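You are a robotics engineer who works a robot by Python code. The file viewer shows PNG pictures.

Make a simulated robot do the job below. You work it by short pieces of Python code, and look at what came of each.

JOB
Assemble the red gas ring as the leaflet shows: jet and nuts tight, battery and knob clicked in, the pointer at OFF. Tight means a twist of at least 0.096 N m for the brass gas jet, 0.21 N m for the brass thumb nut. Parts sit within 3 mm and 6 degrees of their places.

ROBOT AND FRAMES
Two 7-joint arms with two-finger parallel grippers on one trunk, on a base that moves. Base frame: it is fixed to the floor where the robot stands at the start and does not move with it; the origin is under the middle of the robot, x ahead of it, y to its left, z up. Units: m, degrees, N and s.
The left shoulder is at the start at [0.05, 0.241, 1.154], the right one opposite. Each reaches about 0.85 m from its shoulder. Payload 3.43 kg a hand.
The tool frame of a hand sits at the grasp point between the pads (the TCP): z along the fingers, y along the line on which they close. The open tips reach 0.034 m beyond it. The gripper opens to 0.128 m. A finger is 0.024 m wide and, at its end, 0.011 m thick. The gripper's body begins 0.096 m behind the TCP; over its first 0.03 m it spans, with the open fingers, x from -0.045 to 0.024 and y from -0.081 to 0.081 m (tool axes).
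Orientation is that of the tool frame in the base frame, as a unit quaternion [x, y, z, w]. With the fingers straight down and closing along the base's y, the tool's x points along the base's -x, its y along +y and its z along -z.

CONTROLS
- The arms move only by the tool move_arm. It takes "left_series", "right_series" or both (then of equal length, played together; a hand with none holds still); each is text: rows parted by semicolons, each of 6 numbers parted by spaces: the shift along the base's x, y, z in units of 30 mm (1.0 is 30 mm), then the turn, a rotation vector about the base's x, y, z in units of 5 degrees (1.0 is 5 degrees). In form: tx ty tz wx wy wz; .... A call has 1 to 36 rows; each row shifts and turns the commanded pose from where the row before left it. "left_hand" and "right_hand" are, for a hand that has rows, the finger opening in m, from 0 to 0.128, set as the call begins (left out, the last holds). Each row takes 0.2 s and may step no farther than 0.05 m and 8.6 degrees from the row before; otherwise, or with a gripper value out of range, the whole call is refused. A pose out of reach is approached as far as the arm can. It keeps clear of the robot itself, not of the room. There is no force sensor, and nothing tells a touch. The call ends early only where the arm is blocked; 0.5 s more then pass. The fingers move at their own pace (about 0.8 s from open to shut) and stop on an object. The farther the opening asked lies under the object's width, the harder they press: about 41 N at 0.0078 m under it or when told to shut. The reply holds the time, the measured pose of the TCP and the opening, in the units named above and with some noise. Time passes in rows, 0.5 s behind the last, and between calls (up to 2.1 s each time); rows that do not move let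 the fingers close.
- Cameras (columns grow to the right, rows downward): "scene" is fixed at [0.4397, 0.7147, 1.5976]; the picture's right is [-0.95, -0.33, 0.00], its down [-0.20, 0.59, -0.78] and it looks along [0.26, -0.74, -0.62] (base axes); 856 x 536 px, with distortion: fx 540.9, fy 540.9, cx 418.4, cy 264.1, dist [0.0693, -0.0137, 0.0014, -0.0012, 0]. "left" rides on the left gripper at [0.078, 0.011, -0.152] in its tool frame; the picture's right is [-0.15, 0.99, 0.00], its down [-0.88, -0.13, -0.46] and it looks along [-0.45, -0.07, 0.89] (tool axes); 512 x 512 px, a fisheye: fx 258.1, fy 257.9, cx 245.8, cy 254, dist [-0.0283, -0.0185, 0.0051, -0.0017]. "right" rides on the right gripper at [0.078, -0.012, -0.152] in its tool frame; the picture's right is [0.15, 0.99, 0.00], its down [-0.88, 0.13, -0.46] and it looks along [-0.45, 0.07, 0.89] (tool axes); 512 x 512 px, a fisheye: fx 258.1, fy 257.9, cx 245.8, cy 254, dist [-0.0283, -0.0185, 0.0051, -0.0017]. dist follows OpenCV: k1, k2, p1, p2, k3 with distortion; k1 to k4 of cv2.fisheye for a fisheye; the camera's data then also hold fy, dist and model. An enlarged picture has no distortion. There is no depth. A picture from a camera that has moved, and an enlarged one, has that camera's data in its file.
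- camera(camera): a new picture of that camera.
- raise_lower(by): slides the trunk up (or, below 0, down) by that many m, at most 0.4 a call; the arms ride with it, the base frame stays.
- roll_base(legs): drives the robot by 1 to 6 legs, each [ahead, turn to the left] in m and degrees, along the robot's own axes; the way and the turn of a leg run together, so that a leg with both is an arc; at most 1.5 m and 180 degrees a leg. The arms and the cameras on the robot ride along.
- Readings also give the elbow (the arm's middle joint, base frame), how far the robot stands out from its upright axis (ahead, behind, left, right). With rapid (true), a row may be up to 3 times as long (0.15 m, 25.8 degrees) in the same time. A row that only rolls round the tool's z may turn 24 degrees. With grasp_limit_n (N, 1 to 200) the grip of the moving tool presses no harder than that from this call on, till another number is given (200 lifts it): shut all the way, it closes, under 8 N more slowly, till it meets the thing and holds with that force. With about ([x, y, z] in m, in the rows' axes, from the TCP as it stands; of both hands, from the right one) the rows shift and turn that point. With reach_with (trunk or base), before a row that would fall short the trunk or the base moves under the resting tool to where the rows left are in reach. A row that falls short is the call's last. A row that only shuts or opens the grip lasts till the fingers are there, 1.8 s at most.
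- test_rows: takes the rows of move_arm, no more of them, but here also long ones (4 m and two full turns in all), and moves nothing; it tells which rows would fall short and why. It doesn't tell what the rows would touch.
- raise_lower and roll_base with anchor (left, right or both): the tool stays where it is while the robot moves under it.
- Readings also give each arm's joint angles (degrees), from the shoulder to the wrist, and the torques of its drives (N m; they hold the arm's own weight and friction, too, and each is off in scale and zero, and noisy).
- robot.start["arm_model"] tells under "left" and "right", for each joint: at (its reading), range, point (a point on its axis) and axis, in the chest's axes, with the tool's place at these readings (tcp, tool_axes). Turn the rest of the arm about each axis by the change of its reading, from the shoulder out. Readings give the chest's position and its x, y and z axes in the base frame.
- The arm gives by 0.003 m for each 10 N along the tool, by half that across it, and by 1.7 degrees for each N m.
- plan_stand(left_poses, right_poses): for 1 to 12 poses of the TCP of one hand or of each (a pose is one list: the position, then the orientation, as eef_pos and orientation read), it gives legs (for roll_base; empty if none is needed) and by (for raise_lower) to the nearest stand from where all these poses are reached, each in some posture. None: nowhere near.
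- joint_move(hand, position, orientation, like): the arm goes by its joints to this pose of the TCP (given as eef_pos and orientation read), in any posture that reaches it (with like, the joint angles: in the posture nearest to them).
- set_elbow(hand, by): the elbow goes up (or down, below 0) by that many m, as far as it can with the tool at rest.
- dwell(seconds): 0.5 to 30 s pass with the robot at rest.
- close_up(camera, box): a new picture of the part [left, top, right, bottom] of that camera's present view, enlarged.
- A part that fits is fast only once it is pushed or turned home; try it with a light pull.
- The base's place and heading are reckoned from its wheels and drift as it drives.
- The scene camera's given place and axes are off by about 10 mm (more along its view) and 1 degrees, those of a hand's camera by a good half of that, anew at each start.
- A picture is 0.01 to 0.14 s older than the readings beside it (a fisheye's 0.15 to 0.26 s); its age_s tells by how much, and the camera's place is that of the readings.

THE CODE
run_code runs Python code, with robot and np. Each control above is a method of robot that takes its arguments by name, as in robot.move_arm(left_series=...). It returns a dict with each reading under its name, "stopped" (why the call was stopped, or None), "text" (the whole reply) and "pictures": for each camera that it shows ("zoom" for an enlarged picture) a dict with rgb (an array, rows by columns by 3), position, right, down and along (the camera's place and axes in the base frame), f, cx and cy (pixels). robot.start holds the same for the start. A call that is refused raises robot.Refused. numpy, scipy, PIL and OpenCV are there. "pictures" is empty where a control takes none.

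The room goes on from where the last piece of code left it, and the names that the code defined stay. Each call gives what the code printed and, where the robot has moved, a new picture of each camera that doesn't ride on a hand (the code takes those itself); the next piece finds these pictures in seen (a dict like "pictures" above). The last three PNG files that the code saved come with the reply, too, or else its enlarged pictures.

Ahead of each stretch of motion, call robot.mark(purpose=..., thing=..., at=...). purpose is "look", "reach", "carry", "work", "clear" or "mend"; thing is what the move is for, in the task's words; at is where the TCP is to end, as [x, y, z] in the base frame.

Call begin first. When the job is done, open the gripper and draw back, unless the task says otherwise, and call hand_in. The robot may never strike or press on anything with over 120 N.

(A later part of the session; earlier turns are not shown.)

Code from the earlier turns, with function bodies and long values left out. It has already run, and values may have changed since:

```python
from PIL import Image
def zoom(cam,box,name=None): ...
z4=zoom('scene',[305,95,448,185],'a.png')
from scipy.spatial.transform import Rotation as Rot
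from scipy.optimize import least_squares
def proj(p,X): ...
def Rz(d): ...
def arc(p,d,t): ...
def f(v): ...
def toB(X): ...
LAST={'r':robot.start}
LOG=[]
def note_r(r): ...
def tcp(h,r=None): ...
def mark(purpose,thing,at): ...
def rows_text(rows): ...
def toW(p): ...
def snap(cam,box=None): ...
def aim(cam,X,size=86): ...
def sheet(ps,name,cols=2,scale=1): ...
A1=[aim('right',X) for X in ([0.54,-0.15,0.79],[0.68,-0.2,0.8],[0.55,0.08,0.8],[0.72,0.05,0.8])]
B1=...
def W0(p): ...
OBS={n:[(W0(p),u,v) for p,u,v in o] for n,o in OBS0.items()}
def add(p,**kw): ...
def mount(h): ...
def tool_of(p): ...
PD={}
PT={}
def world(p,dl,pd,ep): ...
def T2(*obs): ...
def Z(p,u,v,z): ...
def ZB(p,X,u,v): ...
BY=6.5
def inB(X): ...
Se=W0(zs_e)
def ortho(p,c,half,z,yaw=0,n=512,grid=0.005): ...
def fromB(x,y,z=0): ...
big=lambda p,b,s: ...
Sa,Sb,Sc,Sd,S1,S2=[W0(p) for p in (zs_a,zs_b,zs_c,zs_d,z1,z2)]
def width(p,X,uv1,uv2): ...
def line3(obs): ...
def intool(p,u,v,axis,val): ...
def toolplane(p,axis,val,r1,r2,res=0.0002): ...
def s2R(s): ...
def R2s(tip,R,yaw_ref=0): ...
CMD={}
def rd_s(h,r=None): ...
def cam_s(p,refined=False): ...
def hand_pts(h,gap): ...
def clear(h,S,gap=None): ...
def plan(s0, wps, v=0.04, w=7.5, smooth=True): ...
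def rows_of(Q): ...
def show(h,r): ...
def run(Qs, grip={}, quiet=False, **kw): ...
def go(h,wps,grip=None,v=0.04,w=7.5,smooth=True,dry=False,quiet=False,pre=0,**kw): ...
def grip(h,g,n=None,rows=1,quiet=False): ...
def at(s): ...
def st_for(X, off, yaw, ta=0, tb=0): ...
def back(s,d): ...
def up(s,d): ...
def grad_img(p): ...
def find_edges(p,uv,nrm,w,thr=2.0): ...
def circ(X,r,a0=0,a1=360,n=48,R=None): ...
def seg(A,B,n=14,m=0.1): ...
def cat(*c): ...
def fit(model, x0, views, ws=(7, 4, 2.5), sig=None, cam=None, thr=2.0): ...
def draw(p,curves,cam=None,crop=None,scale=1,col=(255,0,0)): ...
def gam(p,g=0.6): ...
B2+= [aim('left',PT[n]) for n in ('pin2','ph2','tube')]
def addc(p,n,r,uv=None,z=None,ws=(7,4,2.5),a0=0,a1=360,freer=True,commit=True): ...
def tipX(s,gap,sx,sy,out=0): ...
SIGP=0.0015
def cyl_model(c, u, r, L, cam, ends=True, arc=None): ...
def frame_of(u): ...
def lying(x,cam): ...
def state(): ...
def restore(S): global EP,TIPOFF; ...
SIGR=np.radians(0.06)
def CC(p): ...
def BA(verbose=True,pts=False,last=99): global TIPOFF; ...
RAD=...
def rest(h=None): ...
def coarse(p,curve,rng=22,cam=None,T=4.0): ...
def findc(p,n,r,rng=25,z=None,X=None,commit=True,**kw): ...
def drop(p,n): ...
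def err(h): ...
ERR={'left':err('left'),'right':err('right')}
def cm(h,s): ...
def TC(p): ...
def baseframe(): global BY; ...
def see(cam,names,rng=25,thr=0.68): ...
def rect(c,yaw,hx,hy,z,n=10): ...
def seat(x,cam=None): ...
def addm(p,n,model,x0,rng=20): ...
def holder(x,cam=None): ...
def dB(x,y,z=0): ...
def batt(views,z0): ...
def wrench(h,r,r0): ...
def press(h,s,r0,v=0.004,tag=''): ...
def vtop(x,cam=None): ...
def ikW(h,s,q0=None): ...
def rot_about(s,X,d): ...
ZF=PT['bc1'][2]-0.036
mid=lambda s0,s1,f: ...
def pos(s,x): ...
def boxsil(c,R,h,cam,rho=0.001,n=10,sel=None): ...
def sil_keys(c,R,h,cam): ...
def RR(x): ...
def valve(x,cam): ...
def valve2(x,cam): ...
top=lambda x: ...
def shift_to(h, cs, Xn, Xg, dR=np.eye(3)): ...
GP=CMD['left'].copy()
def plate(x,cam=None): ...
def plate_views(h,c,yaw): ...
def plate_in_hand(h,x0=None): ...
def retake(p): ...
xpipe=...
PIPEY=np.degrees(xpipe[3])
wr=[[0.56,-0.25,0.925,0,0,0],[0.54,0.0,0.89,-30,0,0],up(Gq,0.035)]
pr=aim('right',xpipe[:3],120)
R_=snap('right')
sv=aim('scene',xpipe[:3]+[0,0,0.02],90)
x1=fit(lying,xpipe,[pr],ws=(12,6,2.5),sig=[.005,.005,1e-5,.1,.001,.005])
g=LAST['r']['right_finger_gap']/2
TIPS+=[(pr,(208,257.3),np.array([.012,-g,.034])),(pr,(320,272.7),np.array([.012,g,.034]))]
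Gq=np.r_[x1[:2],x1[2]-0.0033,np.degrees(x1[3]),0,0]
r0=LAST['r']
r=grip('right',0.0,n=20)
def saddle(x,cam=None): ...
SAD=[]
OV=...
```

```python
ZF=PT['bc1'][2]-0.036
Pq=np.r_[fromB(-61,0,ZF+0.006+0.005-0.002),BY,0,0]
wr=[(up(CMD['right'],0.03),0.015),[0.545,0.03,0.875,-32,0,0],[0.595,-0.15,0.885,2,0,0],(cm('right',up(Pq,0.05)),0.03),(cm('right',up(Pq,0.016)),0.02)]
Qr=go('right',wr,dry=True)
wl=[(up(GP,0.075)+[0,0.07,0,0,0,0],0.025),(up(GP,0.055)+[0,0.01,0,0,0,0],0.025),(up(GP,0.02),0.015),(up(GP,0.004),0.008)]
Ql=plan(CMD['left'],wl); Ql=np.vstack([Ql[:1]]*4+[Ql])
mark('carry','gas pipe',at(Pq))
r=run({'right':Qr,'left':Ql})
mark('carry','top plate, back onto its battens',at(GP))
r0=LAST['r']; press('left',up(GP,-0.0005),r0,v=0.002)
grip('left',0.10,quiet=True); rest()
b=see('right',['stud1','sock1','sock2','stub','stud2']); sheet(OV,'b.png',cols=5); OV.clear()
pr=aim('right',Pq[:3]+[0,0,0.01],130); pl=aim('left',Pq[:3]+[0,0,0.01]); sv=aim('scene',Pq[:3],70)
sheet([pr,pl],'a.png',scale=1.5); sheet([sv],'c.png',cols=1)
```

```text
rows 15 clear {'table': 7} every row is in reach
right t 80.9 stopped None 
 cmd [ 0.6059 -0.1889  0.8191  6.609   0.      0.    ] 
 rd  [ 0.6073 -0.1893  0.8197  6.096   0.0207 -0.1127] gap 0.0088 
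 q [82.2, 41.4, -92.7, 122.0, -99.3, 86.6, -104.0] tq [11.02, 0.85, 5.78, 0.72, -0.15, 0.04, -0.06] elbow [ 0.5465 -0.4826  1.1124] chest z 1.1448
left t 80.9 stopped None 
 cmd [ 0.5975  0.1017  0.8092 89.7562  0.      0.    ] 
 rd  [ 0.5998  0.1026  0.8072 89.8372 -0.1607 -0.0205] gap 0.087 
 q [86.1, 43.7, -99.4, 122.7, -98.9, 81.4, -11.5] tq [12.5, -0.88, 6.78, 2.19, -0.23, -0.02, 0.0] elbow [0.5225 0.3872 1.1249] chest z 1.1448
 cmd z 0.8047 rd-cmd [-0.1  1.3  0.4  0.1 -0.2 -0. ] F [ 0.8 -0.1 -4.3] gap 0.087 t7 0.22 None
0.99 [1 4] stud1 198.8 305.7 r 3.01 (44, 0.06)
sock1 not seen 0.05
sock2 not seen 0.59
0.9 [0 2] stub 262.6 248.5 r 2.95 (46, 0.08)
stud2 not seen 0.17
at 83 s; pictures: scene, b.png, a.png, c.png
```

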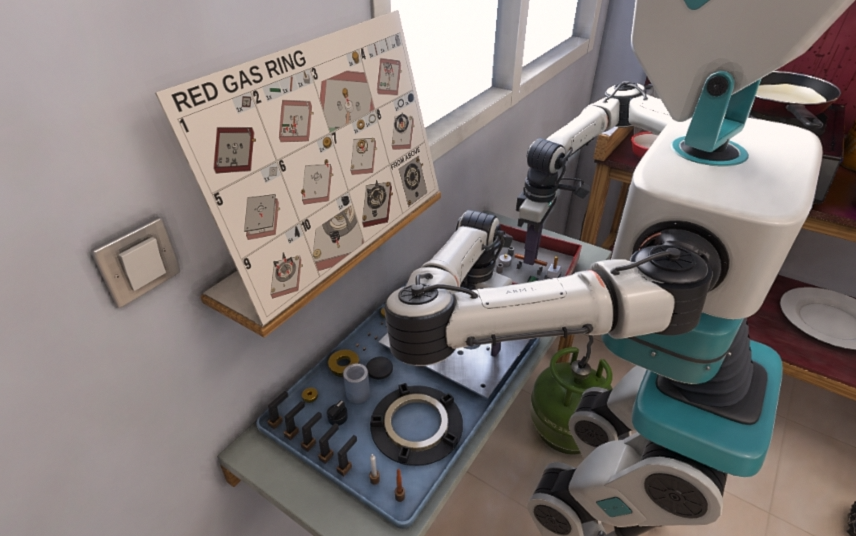

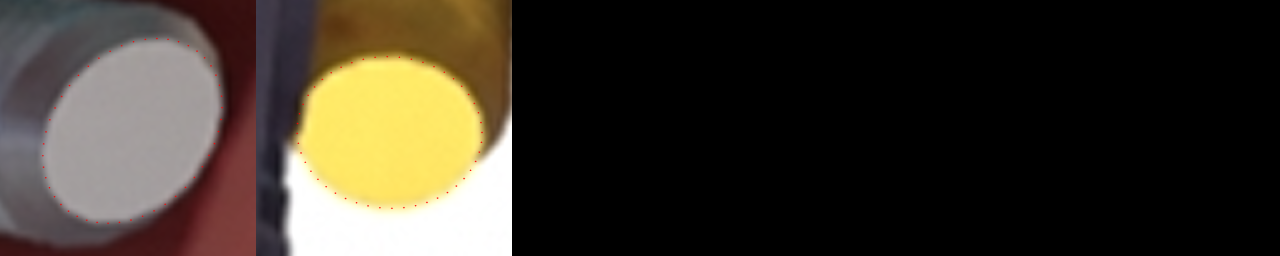

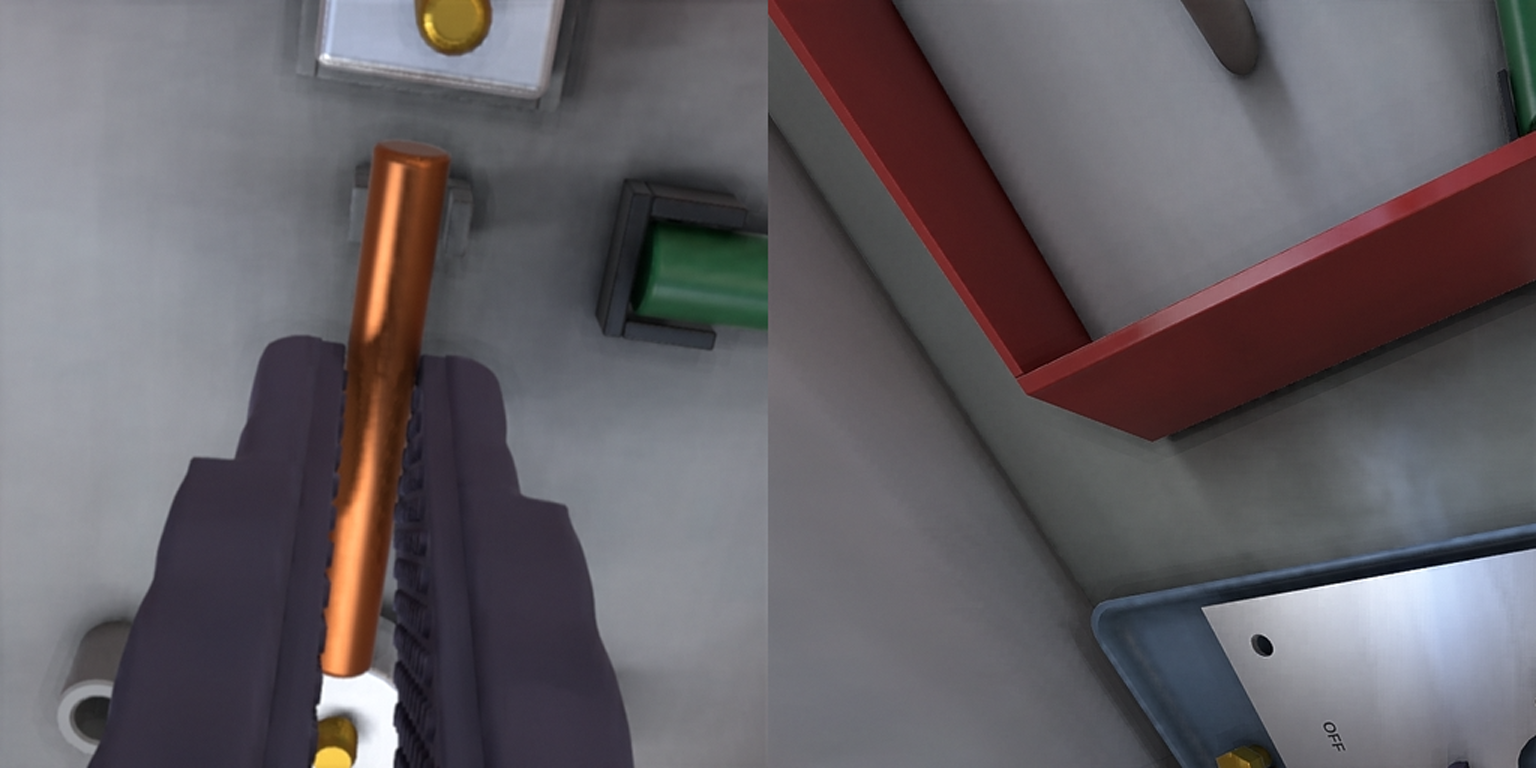

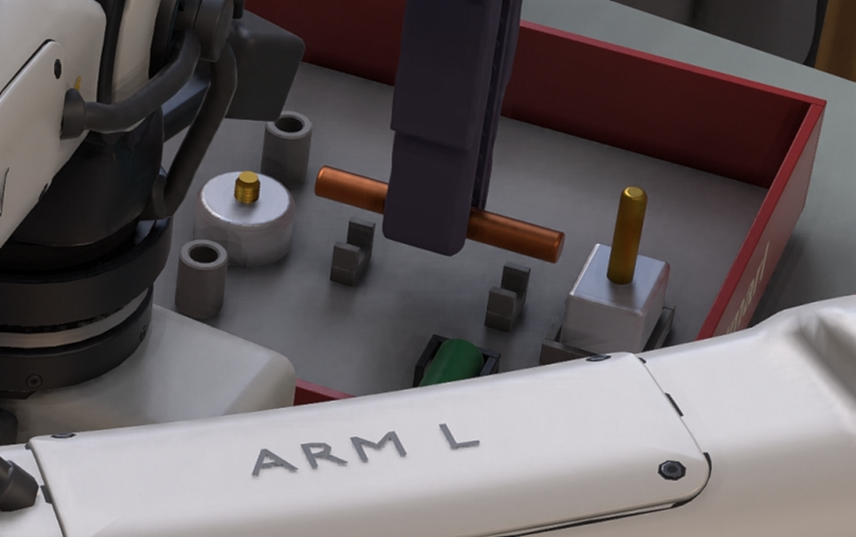

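```python
pr['sig']=1.5
PT['vs2']=fromB(-118,0,ZF+0.057); RAD['vs2']=.0029
findc(sv,'vs2',.0029,8); 
see('right',['vs2'],rng=12)
for n in('stub','sock1','sock2'): findc(sv,n,RAD[n],6)
ph=aim('right',PT['hold']); ph['sig']=1.5; addm(ph,'hold',holder,np.r_[PT['hold'],BY],6)
sheet(OV,'b.png',cols=6); OV.clear()
BA(last=1); baseframe(); print(inB(PT['vs2']))
def lying2(x,cam):
    c=x[:3]; u=np.array([np.cos(x[3])*np.cos(x[6]),np.sin(x[3])*np.cos(x[6]),np.sin(x[6])]); r=x[4]; L=x[5]; F=frame_of(u)
    out=[cyl_model(c+s*u*(L/2-0.012),u,r,0.024,cam) for s in(-1,1)]
    for s in(-1,1):
        e=c+s*u*L/2; o=F.T@(cam['position']-e); a=np.degrees(np.arctan2(o[1],o[0]))
        out.append(circ(e,r-0.0004,a-70,a+70,10,F) if o[2]*s<0 else circ(e,r-0.0004,a+110,a+250,10,F))
    return cat(*out)
xw=fit(lying2,np.r_[Pq[:3]+[0.001,0,0.018],np.radians(BY),0.0047,0.0755,0],[pr,sv],ws=(12,6,2.5),sig=[.005,.005,.005,.1,.0005,.002,.03]); print(inB(xw[:3]),np.degrees(xw[3])-BY,xw[4:6],np.degrees(xw[6]),fit.info)
sheet([draw(p,lying2(xw,CC(p)),crop=c) for p,c in((pr,400),(sv,320))],'a.png',scale=1.5)
```

```text
0.93 vs2 633.0 191.6 r 2.59 (39, 0.14)
0.75 [-4  2] vs2 249.8 280.1 r 2.95 (23, 0.13)
0.72 stub 248.1 176.5 r 2.97 (37, 0.12)
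1.0 sock1 203.2 254.2 r 4.36 (37, 0.13)
0.95 sock2 289.3 124.6 r 4.22 (31, 0.1)
hold 0.77 [0 2] [ 0.5773 -0.1313  0.8033  6.5431] (46, 0.14)
cost 124.8 n 598 EP {0: array([ 0.0013,  0.0002, -0.0024]), 2: array([0.0006, 0.0008, 0.0008])} tip [-0.0005  0.001 ]
scene [ 0.6076 -0.9419  0.2405] [ 6.3022 -5.0745  3.7098] +- [0.08 0.08 0.07] [1.7 1.6 1.6]
left [-0.7265 -0.398  -0.2864] [-1.166  -5.595  -5.3864] +- [0.09 0.06 0.05] [0.3 0.3 0.5]
right [0.2    0.3472 0.4376] [3.5075 2.8252 2.3511] +- [0.1  0.07 0.06] [0.3 0.4 0.5]
('right', 58) rot [-0.    0.    0.01] true-cam [-0.2  0.2 -0.6] true-rd [-0.3 -0.3  0.1] true-cmd [ 1.13 -0.75  0.67  0.15  0.2  -0.07]
BY 6.570785953321149 {'stub': array([  0. ,   0. , 817.2]), 'sock1': array([  0.2,  37.9, 812.7]), 'sock2': array([  0. , -37.9, 812.8]), 'stud1': array([-133. ,   84.9,  849.1]), 'stud2': array([ 77.1, -84.9, 849. ]), 'bc1': array([-152.8,  104.1,  829.8]), 'bc4': array([  95.7, -104.2,  829.8])}
[-118.2   -0.7  850.7]
[-60.9  -0.6 823.8] -0.3701154293696316 [0.004  0.0772] -1.1715871943733513 (87, 0.28)
at 83 s; pictures: b.png, a.png
```

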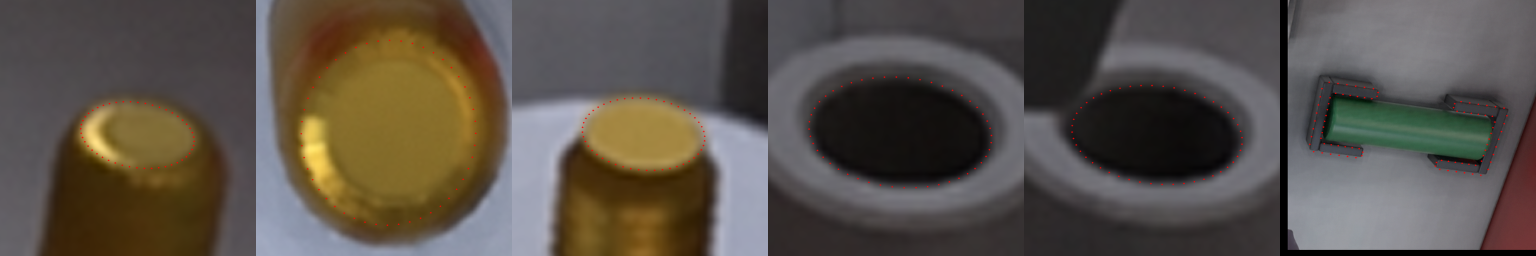

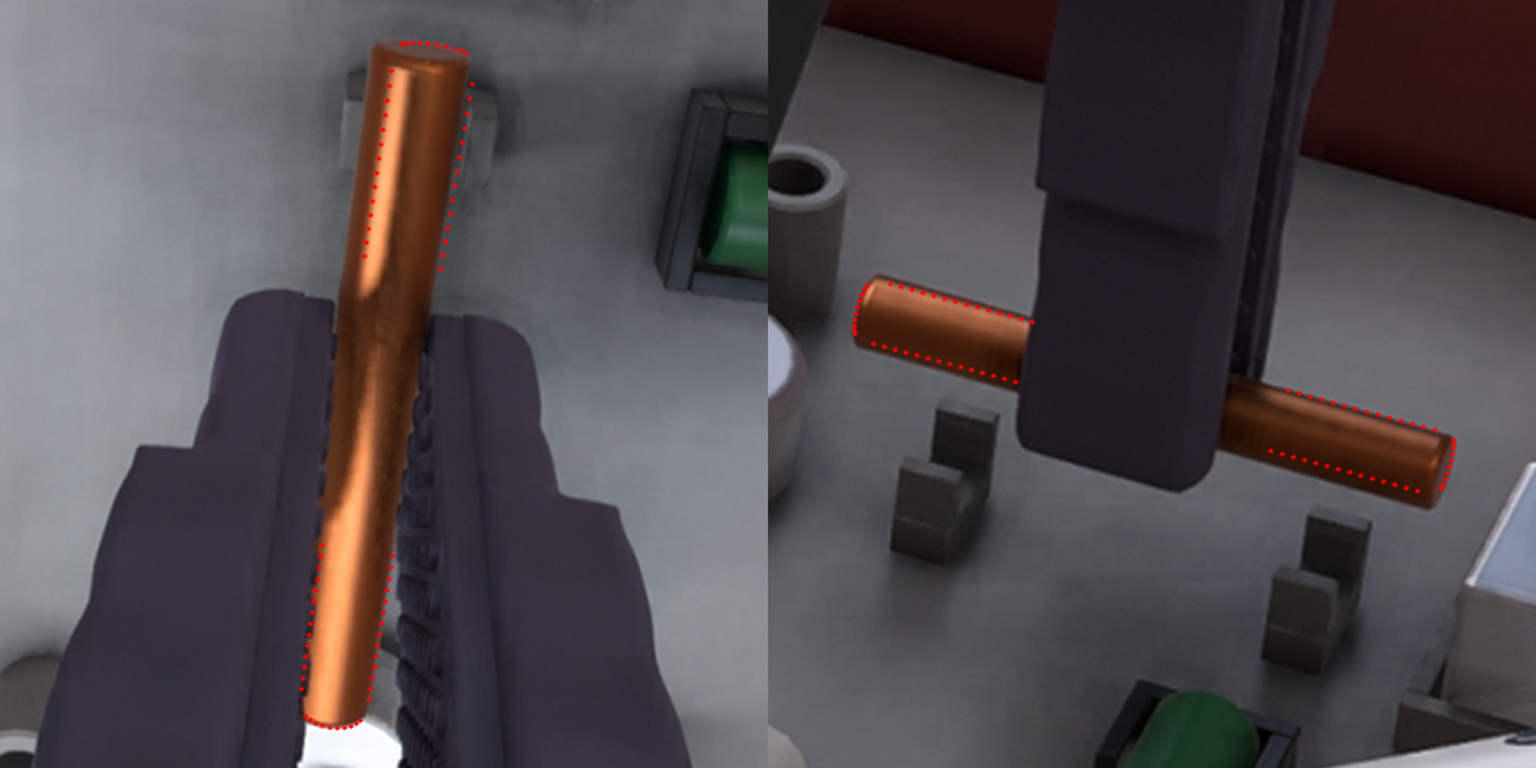

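```python
cs=cam_s(pr,True); print(inB(cs[:3]),cs[3]-BY)
xw=fit(lying2,np.r_[cs[:3]+Rz(BY)@[-0.0012,0,0.003],np.radians(cs[3]),0.0049,0.076,0],[pr,sv],ws=(4,2.5),sig=[.002,.002,.002,.02,.0001,.001,.01]); print(inB(xw[:3]),np.degrees(xw[3])-BY,xw[4:6],np.degrees(xw[6]),fit.info)
sheet([draw(p,lying2(xw,CC(p)),crop=c) for p,c in((pr,400),(sv,320))],'a.png')
ZF=PT['bc1'][2]-0.036
sA=shift_to('right',cs,xw[:3],fromB(-61,0,ZF+0.006+0.005+0.010),Rz(BY-np.degrees(xw[3]))); print(sA-CMD['right'])
if abs(inB(xw[:3])[1]-inB(cs[:3])[1])<0.6:
    r0=go('right',[sA],v=0.005,quiet=True)
    press('right',up(sA,-0.007),r0,v=0.004); press('right',up(sA,-0.0115),r0,v=0.003)
    pr2=aim('right',Pq[:3],130); sv2=aim('scene',Pq[:3],70); sheet([pr2,sv2],'c.png')
```

```text
[-59.7  -1.5 819.7] 0.18398912257617628
[-60.6  -1.6 822.3] 0.03804185701896934 [0.0048 0.0767] -0.06399975096281918 (114, 0.34)
[-0.0006  0.0016 -0.0075 -0.038   0.      0.    ]
 cmd z 0.8046 rd-cmd [ 0.3  0.4  1.   0.2  0.2 -0.3] F [-0.2  0.8 -0. ] gap 0.0088 t7 -0.09 None
 cmd z 0.8001 rd-cmd [-0.4  0.4  2.   0.2  0.2 -0.3] F [-0.8  1.5 -1. ] gap 0.0088 t7 -0.08 None
at 86 s; pictures: scene, a.png, c.png
```

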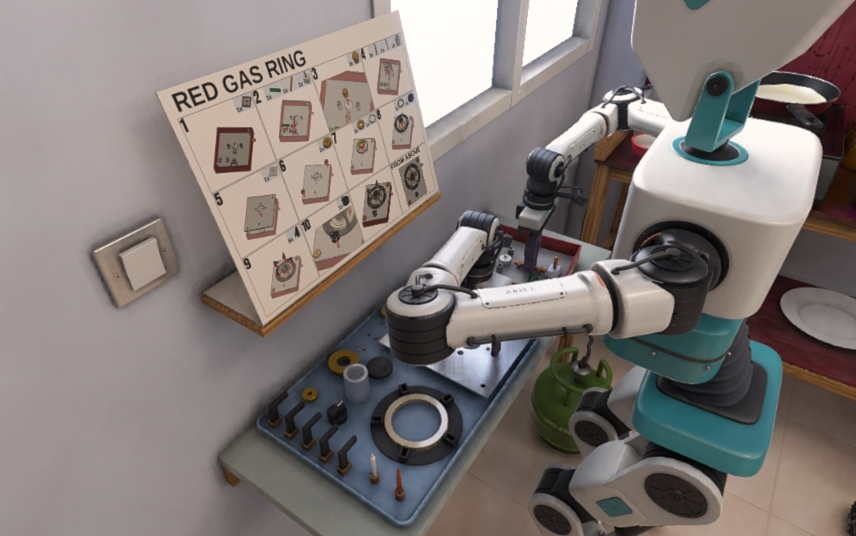

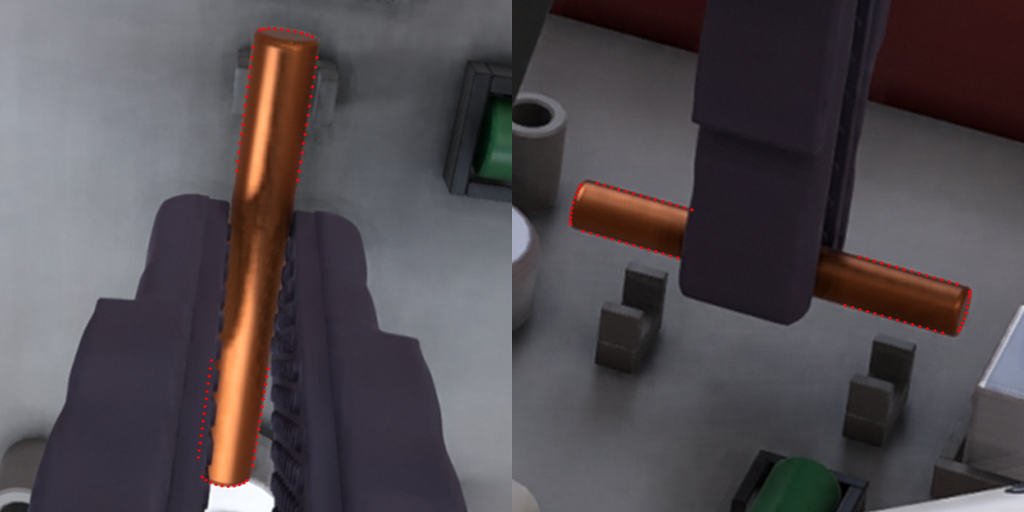

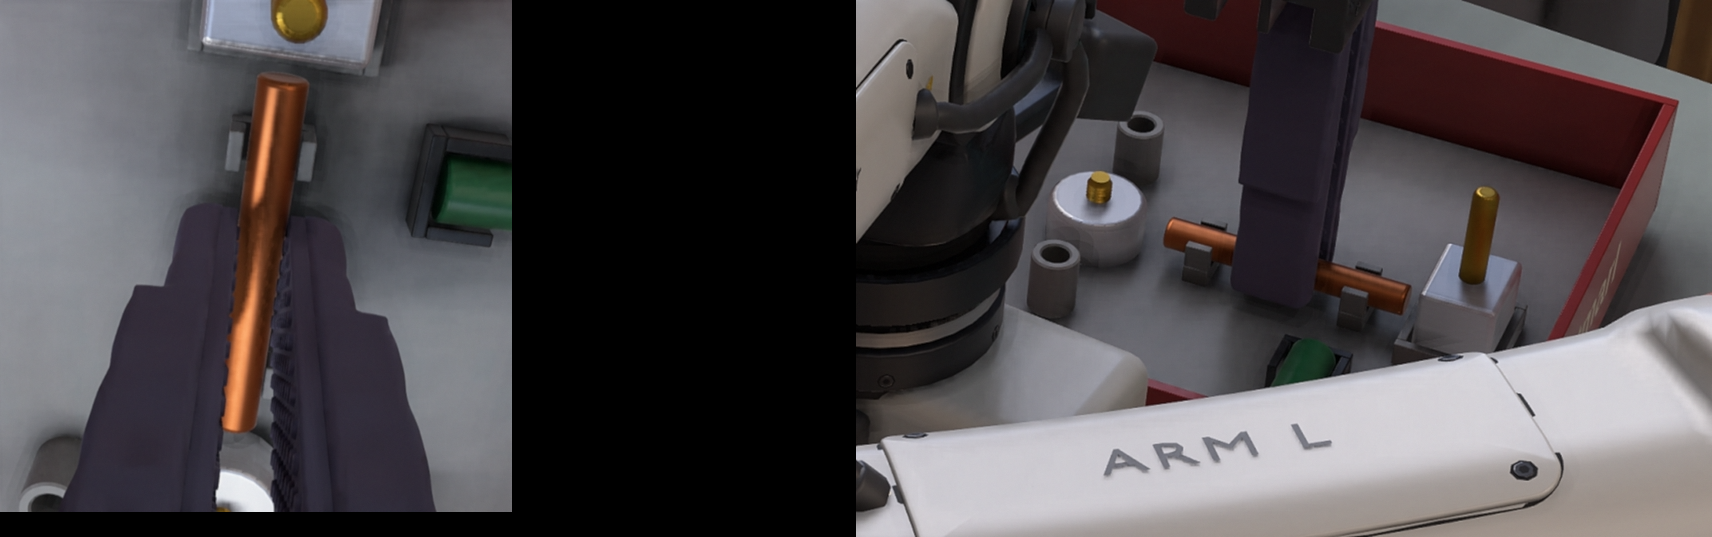

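```python
press('right',up(sA,-0.013),r0,v=0.003)
mark('clear','gas pipe',at(up(CMD['right'],0.05)))
grip('right',0.02,quiet=True)
def hexm(x,cam=None,r=None,dz=0,R=None):
    r=x[4] if r is None else r; R=np.eye(3) if R is None else R
    V=[np.array(x[:3])+R@np.array([r*np.cos(np.radians(x[3]+60*k)),r*np.sin(np.radians(x[3]+60*k)),dz]) for k in range(7)]
    return cat(*[seg(V[k],V[k+1],6,0.15) for k in range(6)])
best=None
for yaw in range(0,60,6):
    x=fit(hexm,np.r_[PT['jet'],yaw,0.0097],[S1,B1[2],B2[1]],ws=(4,2.5),sig=[.002,.002,.002,10,.0005])
    sc=sum(coarse(p,hexm(x),1)[1] for p in (S1,B1[2],B2[1]))
    if best is None or sc>best[0]: best=(sc,x)
xj=best[1]; print(best)
sheet([draw(p,hexm(xj),crop=c) for p,c in((S1,110),(B1[2],110),(B2[1],200))],'a.png',cols=3)
```

```text
cmd z 0.7986 rd-cmd [-0.4  0.4  3.4  0.2  0.2 -0.3] F [-0.4  1.3 -5.1] gap 0.0088 t7 -0.18 None
(np.float64(2.9748018321966647), array([ 0.7841,  0.076 ,  0.8031, 12.0545,  0.0104]))
at 87 s; pictures: scene, a.png
```

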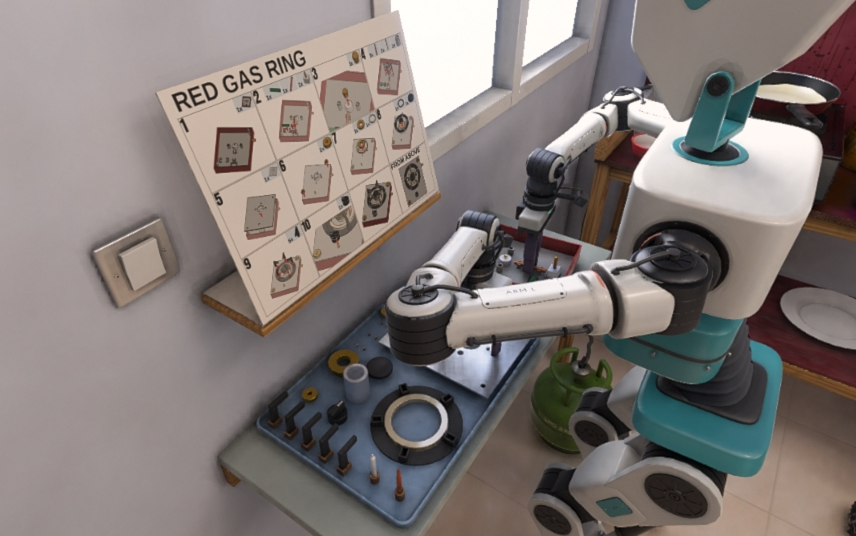

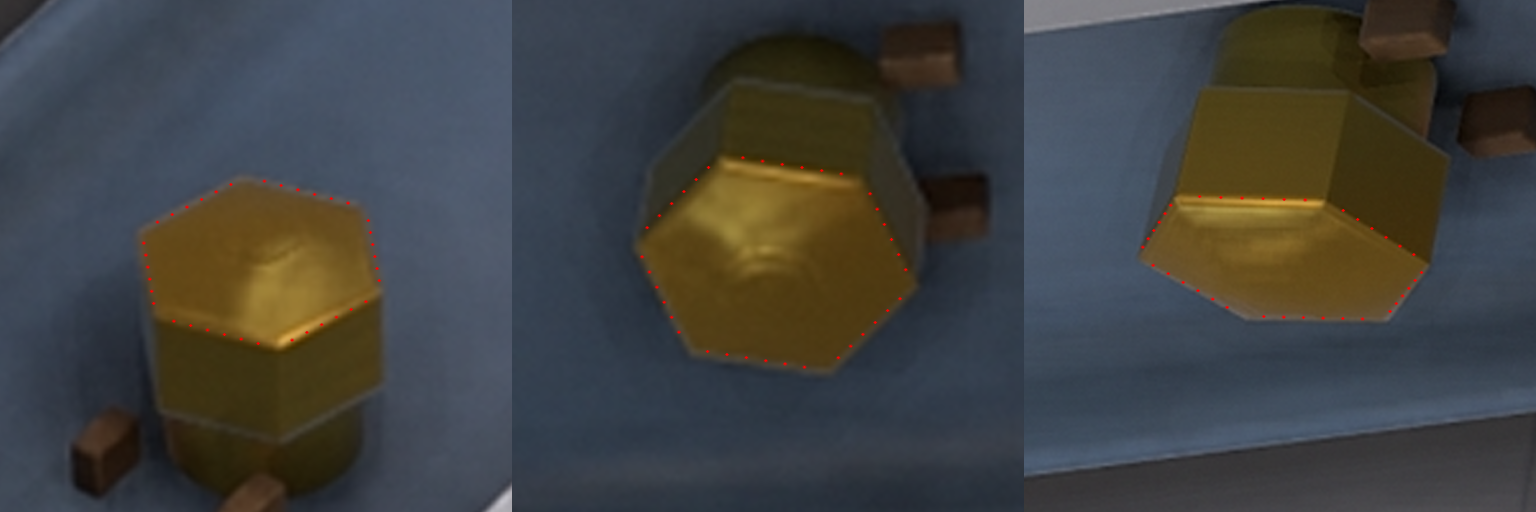

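```python
def tl(t,hd): return t*np.cos(np.radians(hd)),t*np.sin(np.radians(hd))
Gj=st_for(xj[:3]+[0,0,-0.005],[0.003,0,-0.0025],xj[3],*tl(32,xj[3]))
Gth=np.r_[PT['thermo'][:2],0.820,35,0,0]; print(PT['thermo'],PT['ign'])
wl=[(up(CMD['left'],0.05),0.025),[0.57,0.30,0.91,55,0,0],np.r_[Gth[:2],0.885,Gth[3:]]]
Ql=go('left',wl,dry=True)
wr=[(up(CMD['right'],0.04),0.02),[0.63,-0.14,0.885,8,*tl(8,8)],[0.70,0.0,0.88,11,*tl(27,11)],(cm('right',back(Gj,0.035)),0.03)]
Qr=go('right',wr,dry=True); Qr=np.vstack([Qr[:1]]*3+[Qr]); print(clear('right',[Gj],0.03),ikW('right',Gj))
mark('reach','gas jet',at(Gj))
r=run({'left':Ql,'right':Qr}); rest()
PT['ph4']=np.array([0.733,0.018,0.804])
b=see('right',['nut1','burner','tube','nut2']); sheet(OV,'b.png',cols=5); OV.clear()
pr=aim('right',xj[:3],100); R_=snap('right')
sheet([R_,draw(pr,hexm(xj))],'a.png',scale=1.5)
```

```text
[0.5325 0.4385 0.8608] [0.5832 0.4382 0.8545]
rows 13 clear {'table': 25} every row is in reach
rows 14 clear {'shelf': 27, 'leaf1': 38, 'table': 19} right hand would fall short: row 13, 14 (row 13: the arm would meet the other arm; short by 0.007 m and 0.0 degrees; the last pose is in reach with the trunk moved by -0.05 m; with reach_with the robot looks for a place from which the rows are in reach)
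{'wall': 29, 'shelf': 28, 'table': 12} (array([  81,   -6, -102,   76, -128,   70,  -98]), np.float64(0.0), array([ 0.6 , -0.24,  1.1 ]))
left t 90.4 stopped None 
 cmd [ 0.5325  0.4385  0.885  35.      0.      0.    ] 
 rd  [ 0.533   0.4386  0.8844 35.4326  0.1038  0.0485] gap 0.1004 
 q [96.6, 102.5, -94.4, 117.5, -90.5, 92.3, -130.8] tq [3.44, -2.34, 5.66, 0.54, 0.04, 0.12, -0.02] elbow [0.2367 0.4915 1.1405] chest z 1.148
right t 90.4 stopped None 
 cmd [ 0.7702  0.0724  0.8275 12.0545 31.2944  6.683 ] 
 rd  [ 0.7702  0.0716  0.8273 12.0799 31.0315  6.4328] gap 0.0199 
 q [82.4, -3.5, -98.4, 82.6, -128.6, 75.4, -97.2] tq [12.84, -0.68, 6.33, 0.65, -0.74, -0.12, -0.11] elbow [ 0.6022 -0.2565  1.1018] chest z 1.148
nut1 not seen 0.62
0.97 [ 2 -2] burner 209.6 244.1 r 30.07 (32, 0.18)
0.92 [ 2 -1] tube 169.4 229.0 r 22.14 (39, 0.18)
0.86 [ 4 -1] nut2 195.5 237.0 r 14.35 (29, 0.17)
at 91 s; pictures: scene, b.png, a.png
```

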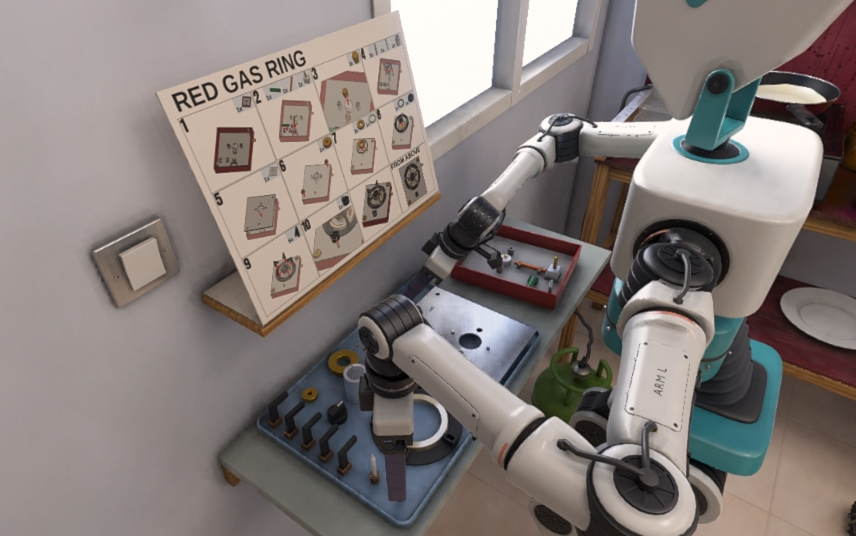

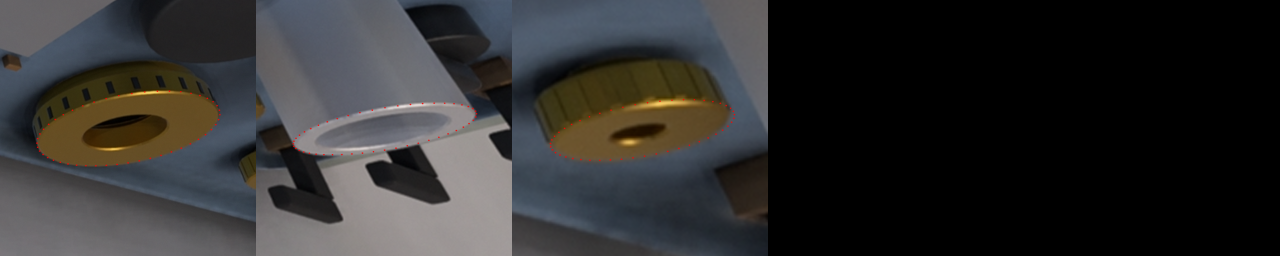

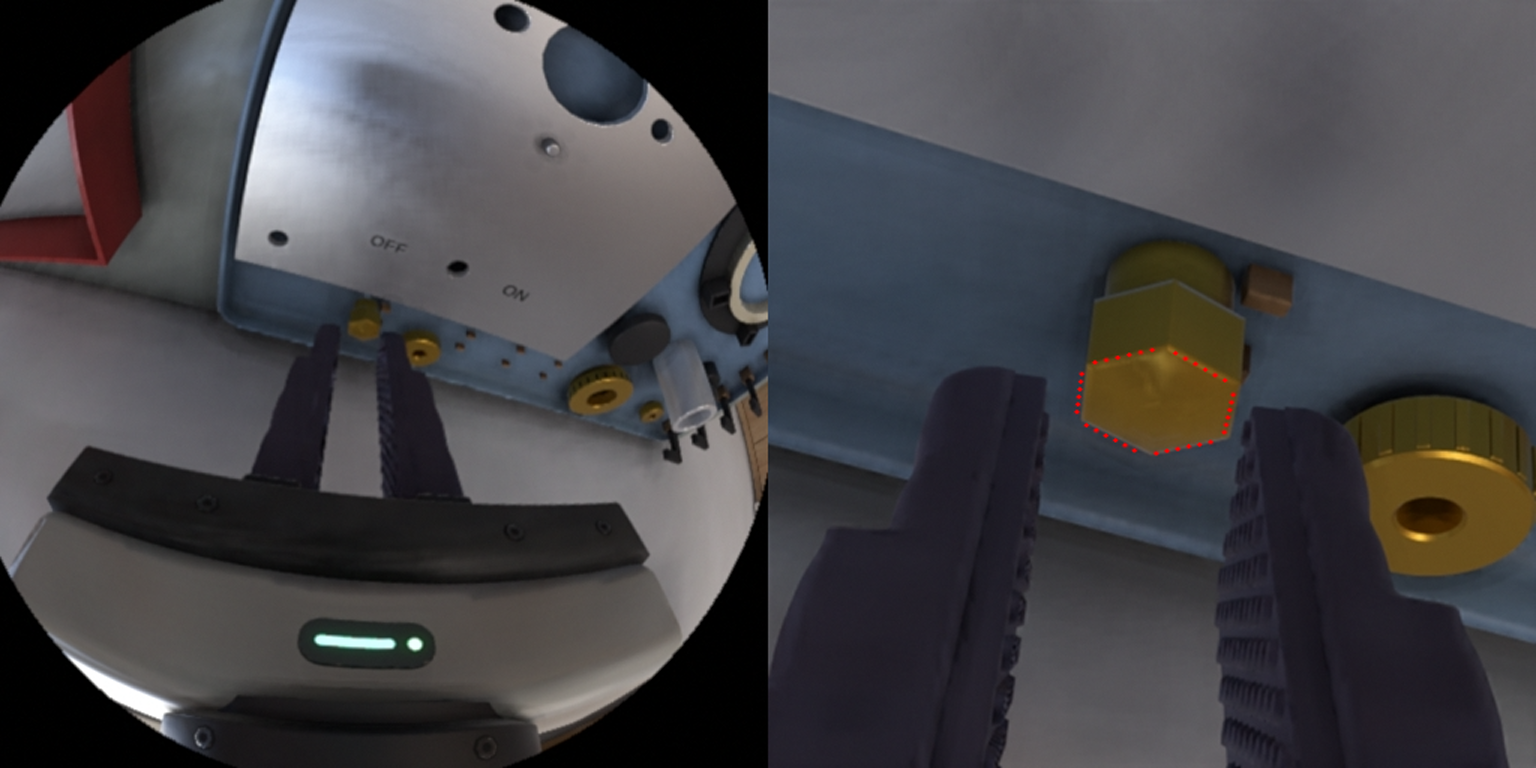

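```python
pr['sig']=1.5; OBS['jet']=[]; PT['jet']=xj[:3].copy()
for p in(S1,B1[2],B2[1],pr): addm(p,'jet',lambda x,c=None:hexm(x,r=0.0104),xj[:4],6)
findc(pr,'nut1',0.014,8); OV.clear()
def loc(cam,verbose=True):
    k=(cam,len(LOG)); ob=[(p,n,u,v) for n,o in OBS.items() for p,u,v in o if (p['cam'],p['pose'])==k]
    p0=snap(cam); ro=tcp(cam)[0]-tool_of(p0)[0]
    def res(x):
        PD[k]=x; return np.concatenate([(proj(CC(p),PT[n])[0]-[u,v])/1.2 for p,n,u,v in ob]+[x/np.array([SIGR]*3+[SIGP]*3),(x[3:]-ro)/0.0006])
    s=least_squares(res,np.r_[0,0,0,0.8*ro],x_scale=1e-3,loss='soft_l1',f_scale=2.0); PD[k]=s.x
    ERR[cam]=cam_s(p0,True)-CMD[cam]
    if verbose: print(cam,'true-rd',np.round((s.x[3:]-ro)*1000,1),'true-cmd',np.round(ERR[cam]*[1000,1000,1000,1,1,1],2),{n:round(float(np.linalg.norm(proj(CC(p),PT[n])[0]-[u,v])),1) for p,n,u,v in ob})
    return cam_s(p0,True)
BA(last=1); loc('right'); print(PT['jet'])
Gj=st_for(PT['jet']+[0,0,-0.005],[0.003,0,-0.0025],xj[3],*tl(32,xj[3]))
r0=LAST['r']
r=go('right',[cm('right',Gj)],v=0.010,grip=0.027,pre=1,quiet=True); print(wrench('right',r,r0),rd_s('right')-Gj)
r=grip('right',0.0,n=30); rest()
pj0=aim('right',PT['jet']); sheet([pj0],'a.png',cols=1,scale=1.5)
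```

```text
jet 0.99 [0 1] [ 0.7841  0.0762  0.8031 12.2375] (31, 0.15)
jet 0.98 [1 0] [ 0.7845  0.0761  0.8031 12.2258] (24, 0.14)
jet 0.98 [0 0] [ 0.7843  0.0758  0.8031 12.0616] (29, 0.24)
jet 0.98 [ 4 -1] [ 0.7838  0.0764  0.8031 12.372 ] (18, 0.2)
0.56 nut1 440.1 343.7 r 14.08 (20, 0.08)
cost 117.5 n 615 EP {0: array([ 0.0013,  0.0001, -0.0021]), 2: array([0.0007, 0.0007, 0.001 ])} tip [-0.0005  0.001 ]
scene [ 0.6337 -0.9593  0.2462] [ 6.6995 -4.5288  3.803 ] +- [0.08 0.08 0.07] [1.7 1.6 1.6]
left [-0.692  -0.3975 -0.2912] [-1.1668 -5.4725 -5.3586] +- [0.08 0.06 0.05] [0.3 0.3 0.5]
right [0.1966 0.3349 0.4413] [3.5497 2.8135 2.373 ] +- [0.1  0.07 0.06] [0.3 0.4 0.5]
('right', 65) rot [ 0.01 -0.01 -0.02] true-cam [0.1 0.5 0.3] true-rd [ 0.4 -0.5  0. ] true-cmd [ 0.51 -1.28  0.04  0.14  0.03 -0.03]
right true-rd [ 0.4 -0.4  0. ] true-cmd [ 0.44 -1.28  0.07  0.12  0.04 -0.04] {'nut1': 0.1, 'jet': 0.3, 'burner': 0.6, 'tube': 0.2, 'nut2': 0.7}
[0.7841 0.0761 0.8032]
[ 0.6  0.6 -0.8] [-0.0003 -0.0001  0.0021  0.1418 -0.1578 -0.0733]
right t 94.3 stopped None 
 cmd [ 0.7875  0.0782  0.7976 12.0545 31.2944  6.683 ] 
 rd  [ 0.7876  0.0768  0.7996 12.1963 31.1366  6.6096] gap 0.0196 
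 q [79.6, -5.6, -100.4, 75.7, -130.0, 71.0, -99.2] tq [13.56, -1.03, 6.07, 0.43, -0.64, -0.08, -0.09] elbow [ 0.5995 -0.2413  1.0921] chest z 1.148
at 95 s; pictures: scene, a.png
```

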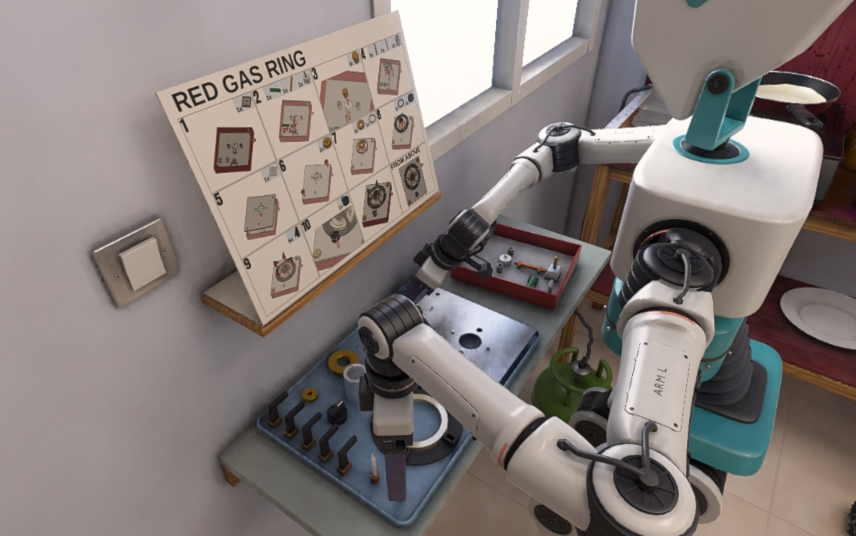

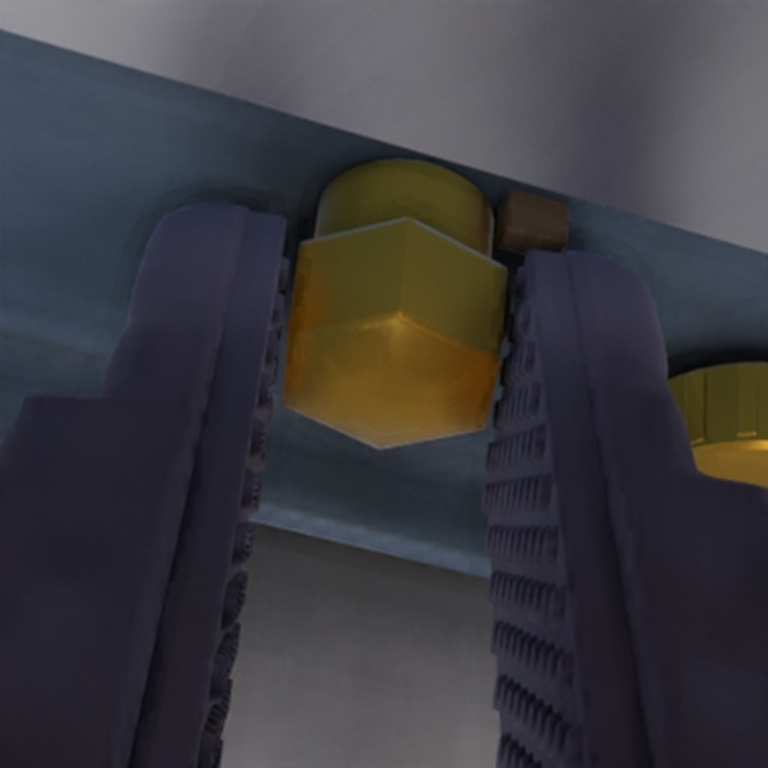

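```python
ERR['right']=rd_s('right')-CMD['right']; Gt=rd_s('right'); Jb=PT['jet']-[0,0,0.0187]
def placed(Gt,Xpick,Xplace,d):
    P=rot_about(Gt,Xpick,d); P[:3]+=np.array(Xplace)-Xpick; return P
for d in(60,45,0,-45,-60):
    P=placed(Gt,Jb,PT['stub'],d); print(d,ikW('right',P),clear('right',[P],0.02))
Pj=placed(Gt,Jb,PT['stub'],48); Pj[3:]=rot_about(CMD['right'],Jb,48)[3:]
G0=CMD['right'].copy()
def blend(s0,s1,f,x):
    t=np.hypot(*s0[4:6])*(1-f)+np.hypot(*s1[4:6])*f; yaw=s0[3]+(s1[3]-s0[3])*f
    h0=np.degrees(np.arctan2(s0[5],s0[4]))-s0[3]; return np.r_[x,yaw,tl(t,yaw+h0)]
wr=[(up(G0,0.02)+[-0.002,0,0,0,0,0],0.012),blend(G0,Pj,0.15,[0.75,0.02,0.865]),blend(G0,Pj,0.7,[0.69,-0.12,0.875]),cm('right',up(Pj,0.035)),(cm('right',up(Pj,0.007)),0.012)]
Q=go('right',wr,dry=True)
mark('carry','gas jet',at(Pj))
r=go('right',wr); rest()
b=see('right',['stud1','sock1','sock2','stub','vs2','stud2']); sheet(OV,'b.png',cols=6); OV.clear(); cs=loc('right')
pr=aim('right',PT['stub']+[0,0,0.008]); sv=aim('scene',PT['stub']+[0,0,0.01],60)
sheet([pr,sv],'a.png')
```

```text
60 (array([  94,   61, -112,  121,  -90,   42, -172]), np.float64(0.1183), array([ 0.47, -0.56,  1.15])) {}
45 (array([  94,   61, -113,  128, -110,   43, -163]), np.float64(0.0), array([ 0.47, -0.56,  1.15])) {}
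0 (array([  85,   46, -106,  137, -139,   77,  -92]), np.float64(0.0), array([ 0.53, -0.5 ,  1.12])) {}
-45 (array([  89,   23, -106,  123, -122,  100,  -44]), np.float64(0.0), array([ 0.59, -0.39,  1.14])) {}
-60 (array([  88,   18, -105,  115, -115,  104,  -33]), np.float64(0.0), array([ 0.6 , -0.37,  1.13])) {}
rows 15 clear {'wall': 32, 'shelf': 22, 'leaf1': 34, 'table': 12} every row is in reach
right t 98.1 stopped None 
 cmd [ 0.6678 -0.1769  0.8373 60.0545 15.9736 27.728 ] 
 rd  [ 0.6668 -0.1781  0.8382 59.7196 16.0632 27.7921] gap 0.0196 
 q [87.5, 62.9, -104.8, 127.3, -106.7, 45.4, -170.1] tq [9.07, 0.26, 5.72, 0.95, -0.31, -0.55, -0.1] elbow [ 0.4605 -0.5611  1.1362] chest z 1.148
stud1 not seen 0.53
sock1 not seen 0.27
1.0 [-4  2] sock2 267.7 280.7 r 4.38 (43, 0.04)
stub not seen 0.41
0.76 [ 0 -1] vs2 202.0 286.4 r 2.98 (17, 0.14)
0.93 [-3  5] stud2 309.2 293.1 r 2.98 (43, 0.05)
right true-rd [-0.2  0.5 -0.2] true-cmd [-1.17 -0.64  0.51 -0.03 -0.05  0.25] {'sock2': 1.3, 'stud2': 2.2, 'vs2': 2.0}
at 99 s; pictures: scene, b.png, a.png
```

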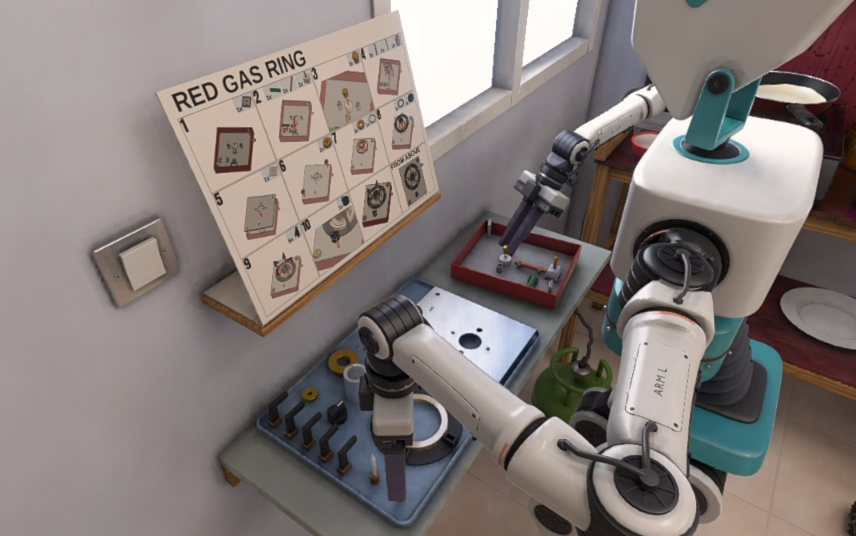

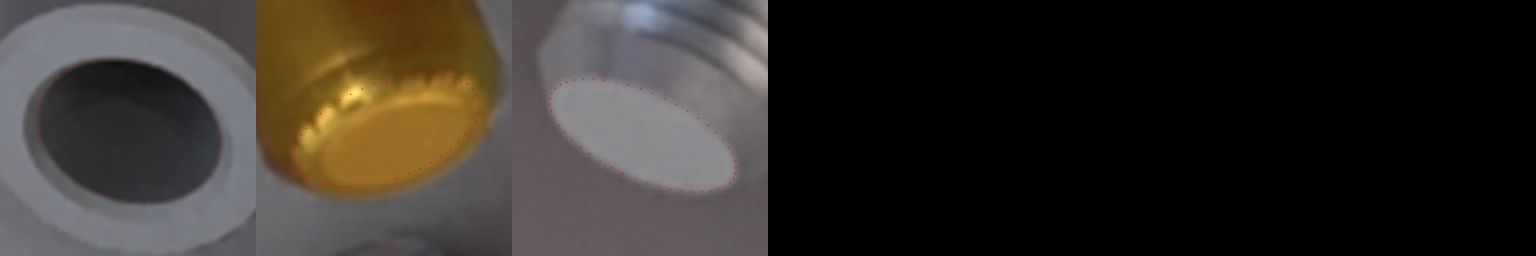

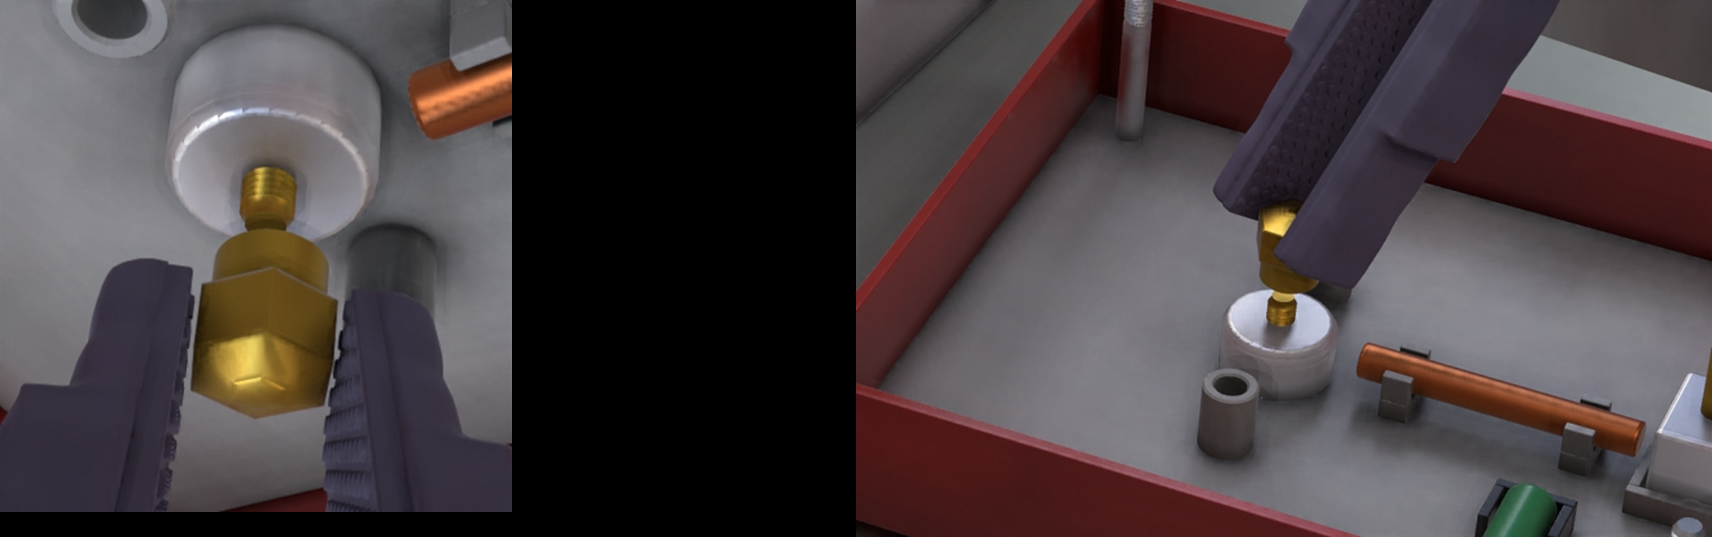

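```python
OBS.pop('vs2'); 
def arc_facing(c,r,cam,half=75,n=14,back=False,R=None):
    o=cam['position']-c
    if R is not None: o=R.T@o
    a=np.degrees(np.arctan2(o[1],o[0]))+(180 if back else 0); return circ(c,r,a-half,a+half,n,R)
EZ=np.array([0,0,1.])
def boss(x,cam):
    c=np.r_[x[:2],0]; return cat(cyl_model(c+[0,0,x[2]-0.006],EZ,.004,.005,cam),cyl_model(c+[0,0,x[2]-0.017],EZ,x[3],.012,cam),arc_facing(c+[0,0,x[2]-0.0235],x[3],cam))
pr['sig']=1.5
xs=fit(boss,np.r_[PT['stub'],0.0153],[pr,sv],ws=(4,2.5),sig=[.002,.002,.0005,.0005]); print(inB(xs[:3]),xs[3],fit.info)
cs=loc('right')
def jetm(x,cam):
    R=Rot.from_rotvec(np.radians([x[4],x[5],0])).as_matrix(); c=x[:3]; u=R[:,2]
    o=[cyl_model(c+u*0.0035,u,x[6],.007,cam),arc_facing(c,x[6],cam,R=R)]
    if cam['cam']!='scene': o.append(hexm(np.r_[c,x[3]],r=.0104,dz=x[7],R=R))
    return cat(*o)
Jn=cs[:3]+Rz(48)@(Jb-Gt[:3]); print('expected',inB(Jn))
xw=fit(jetm,np.r_[Jn,cs[3],0,0,0.008,0.0187],[pr,sv],ws=(7,4,2.5),sig=[.002,.002,.002,3,1,1,.001,.001]); print(inB(xw[:3]),xw[3:],fit.info)
sheet([draw(p,cat(boss(xs,CC(p)),jetm(xw,CC(p))),crop=c) for p,c in((pr,430),(sv,220))],'a.png',scale=1.5)
```

```text
[  0.1   0.3 817.5] 0.015489997569448416 (113, 0.29)
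right true-rd [-0.5  0.1 -0.1] true-cmd [-1.54 -0.9   0.65  0.04 -0.04  0.27] {'sock2': 1.1, 'stud2': 2.0}
expected [ -1.6   0.7 822.9]
[ -1.4   1.  823. ] [60.7226  0.2264  0.8447  0.008   0.0183] (67, 0.2)
at 99 s; pictures: a.png
```

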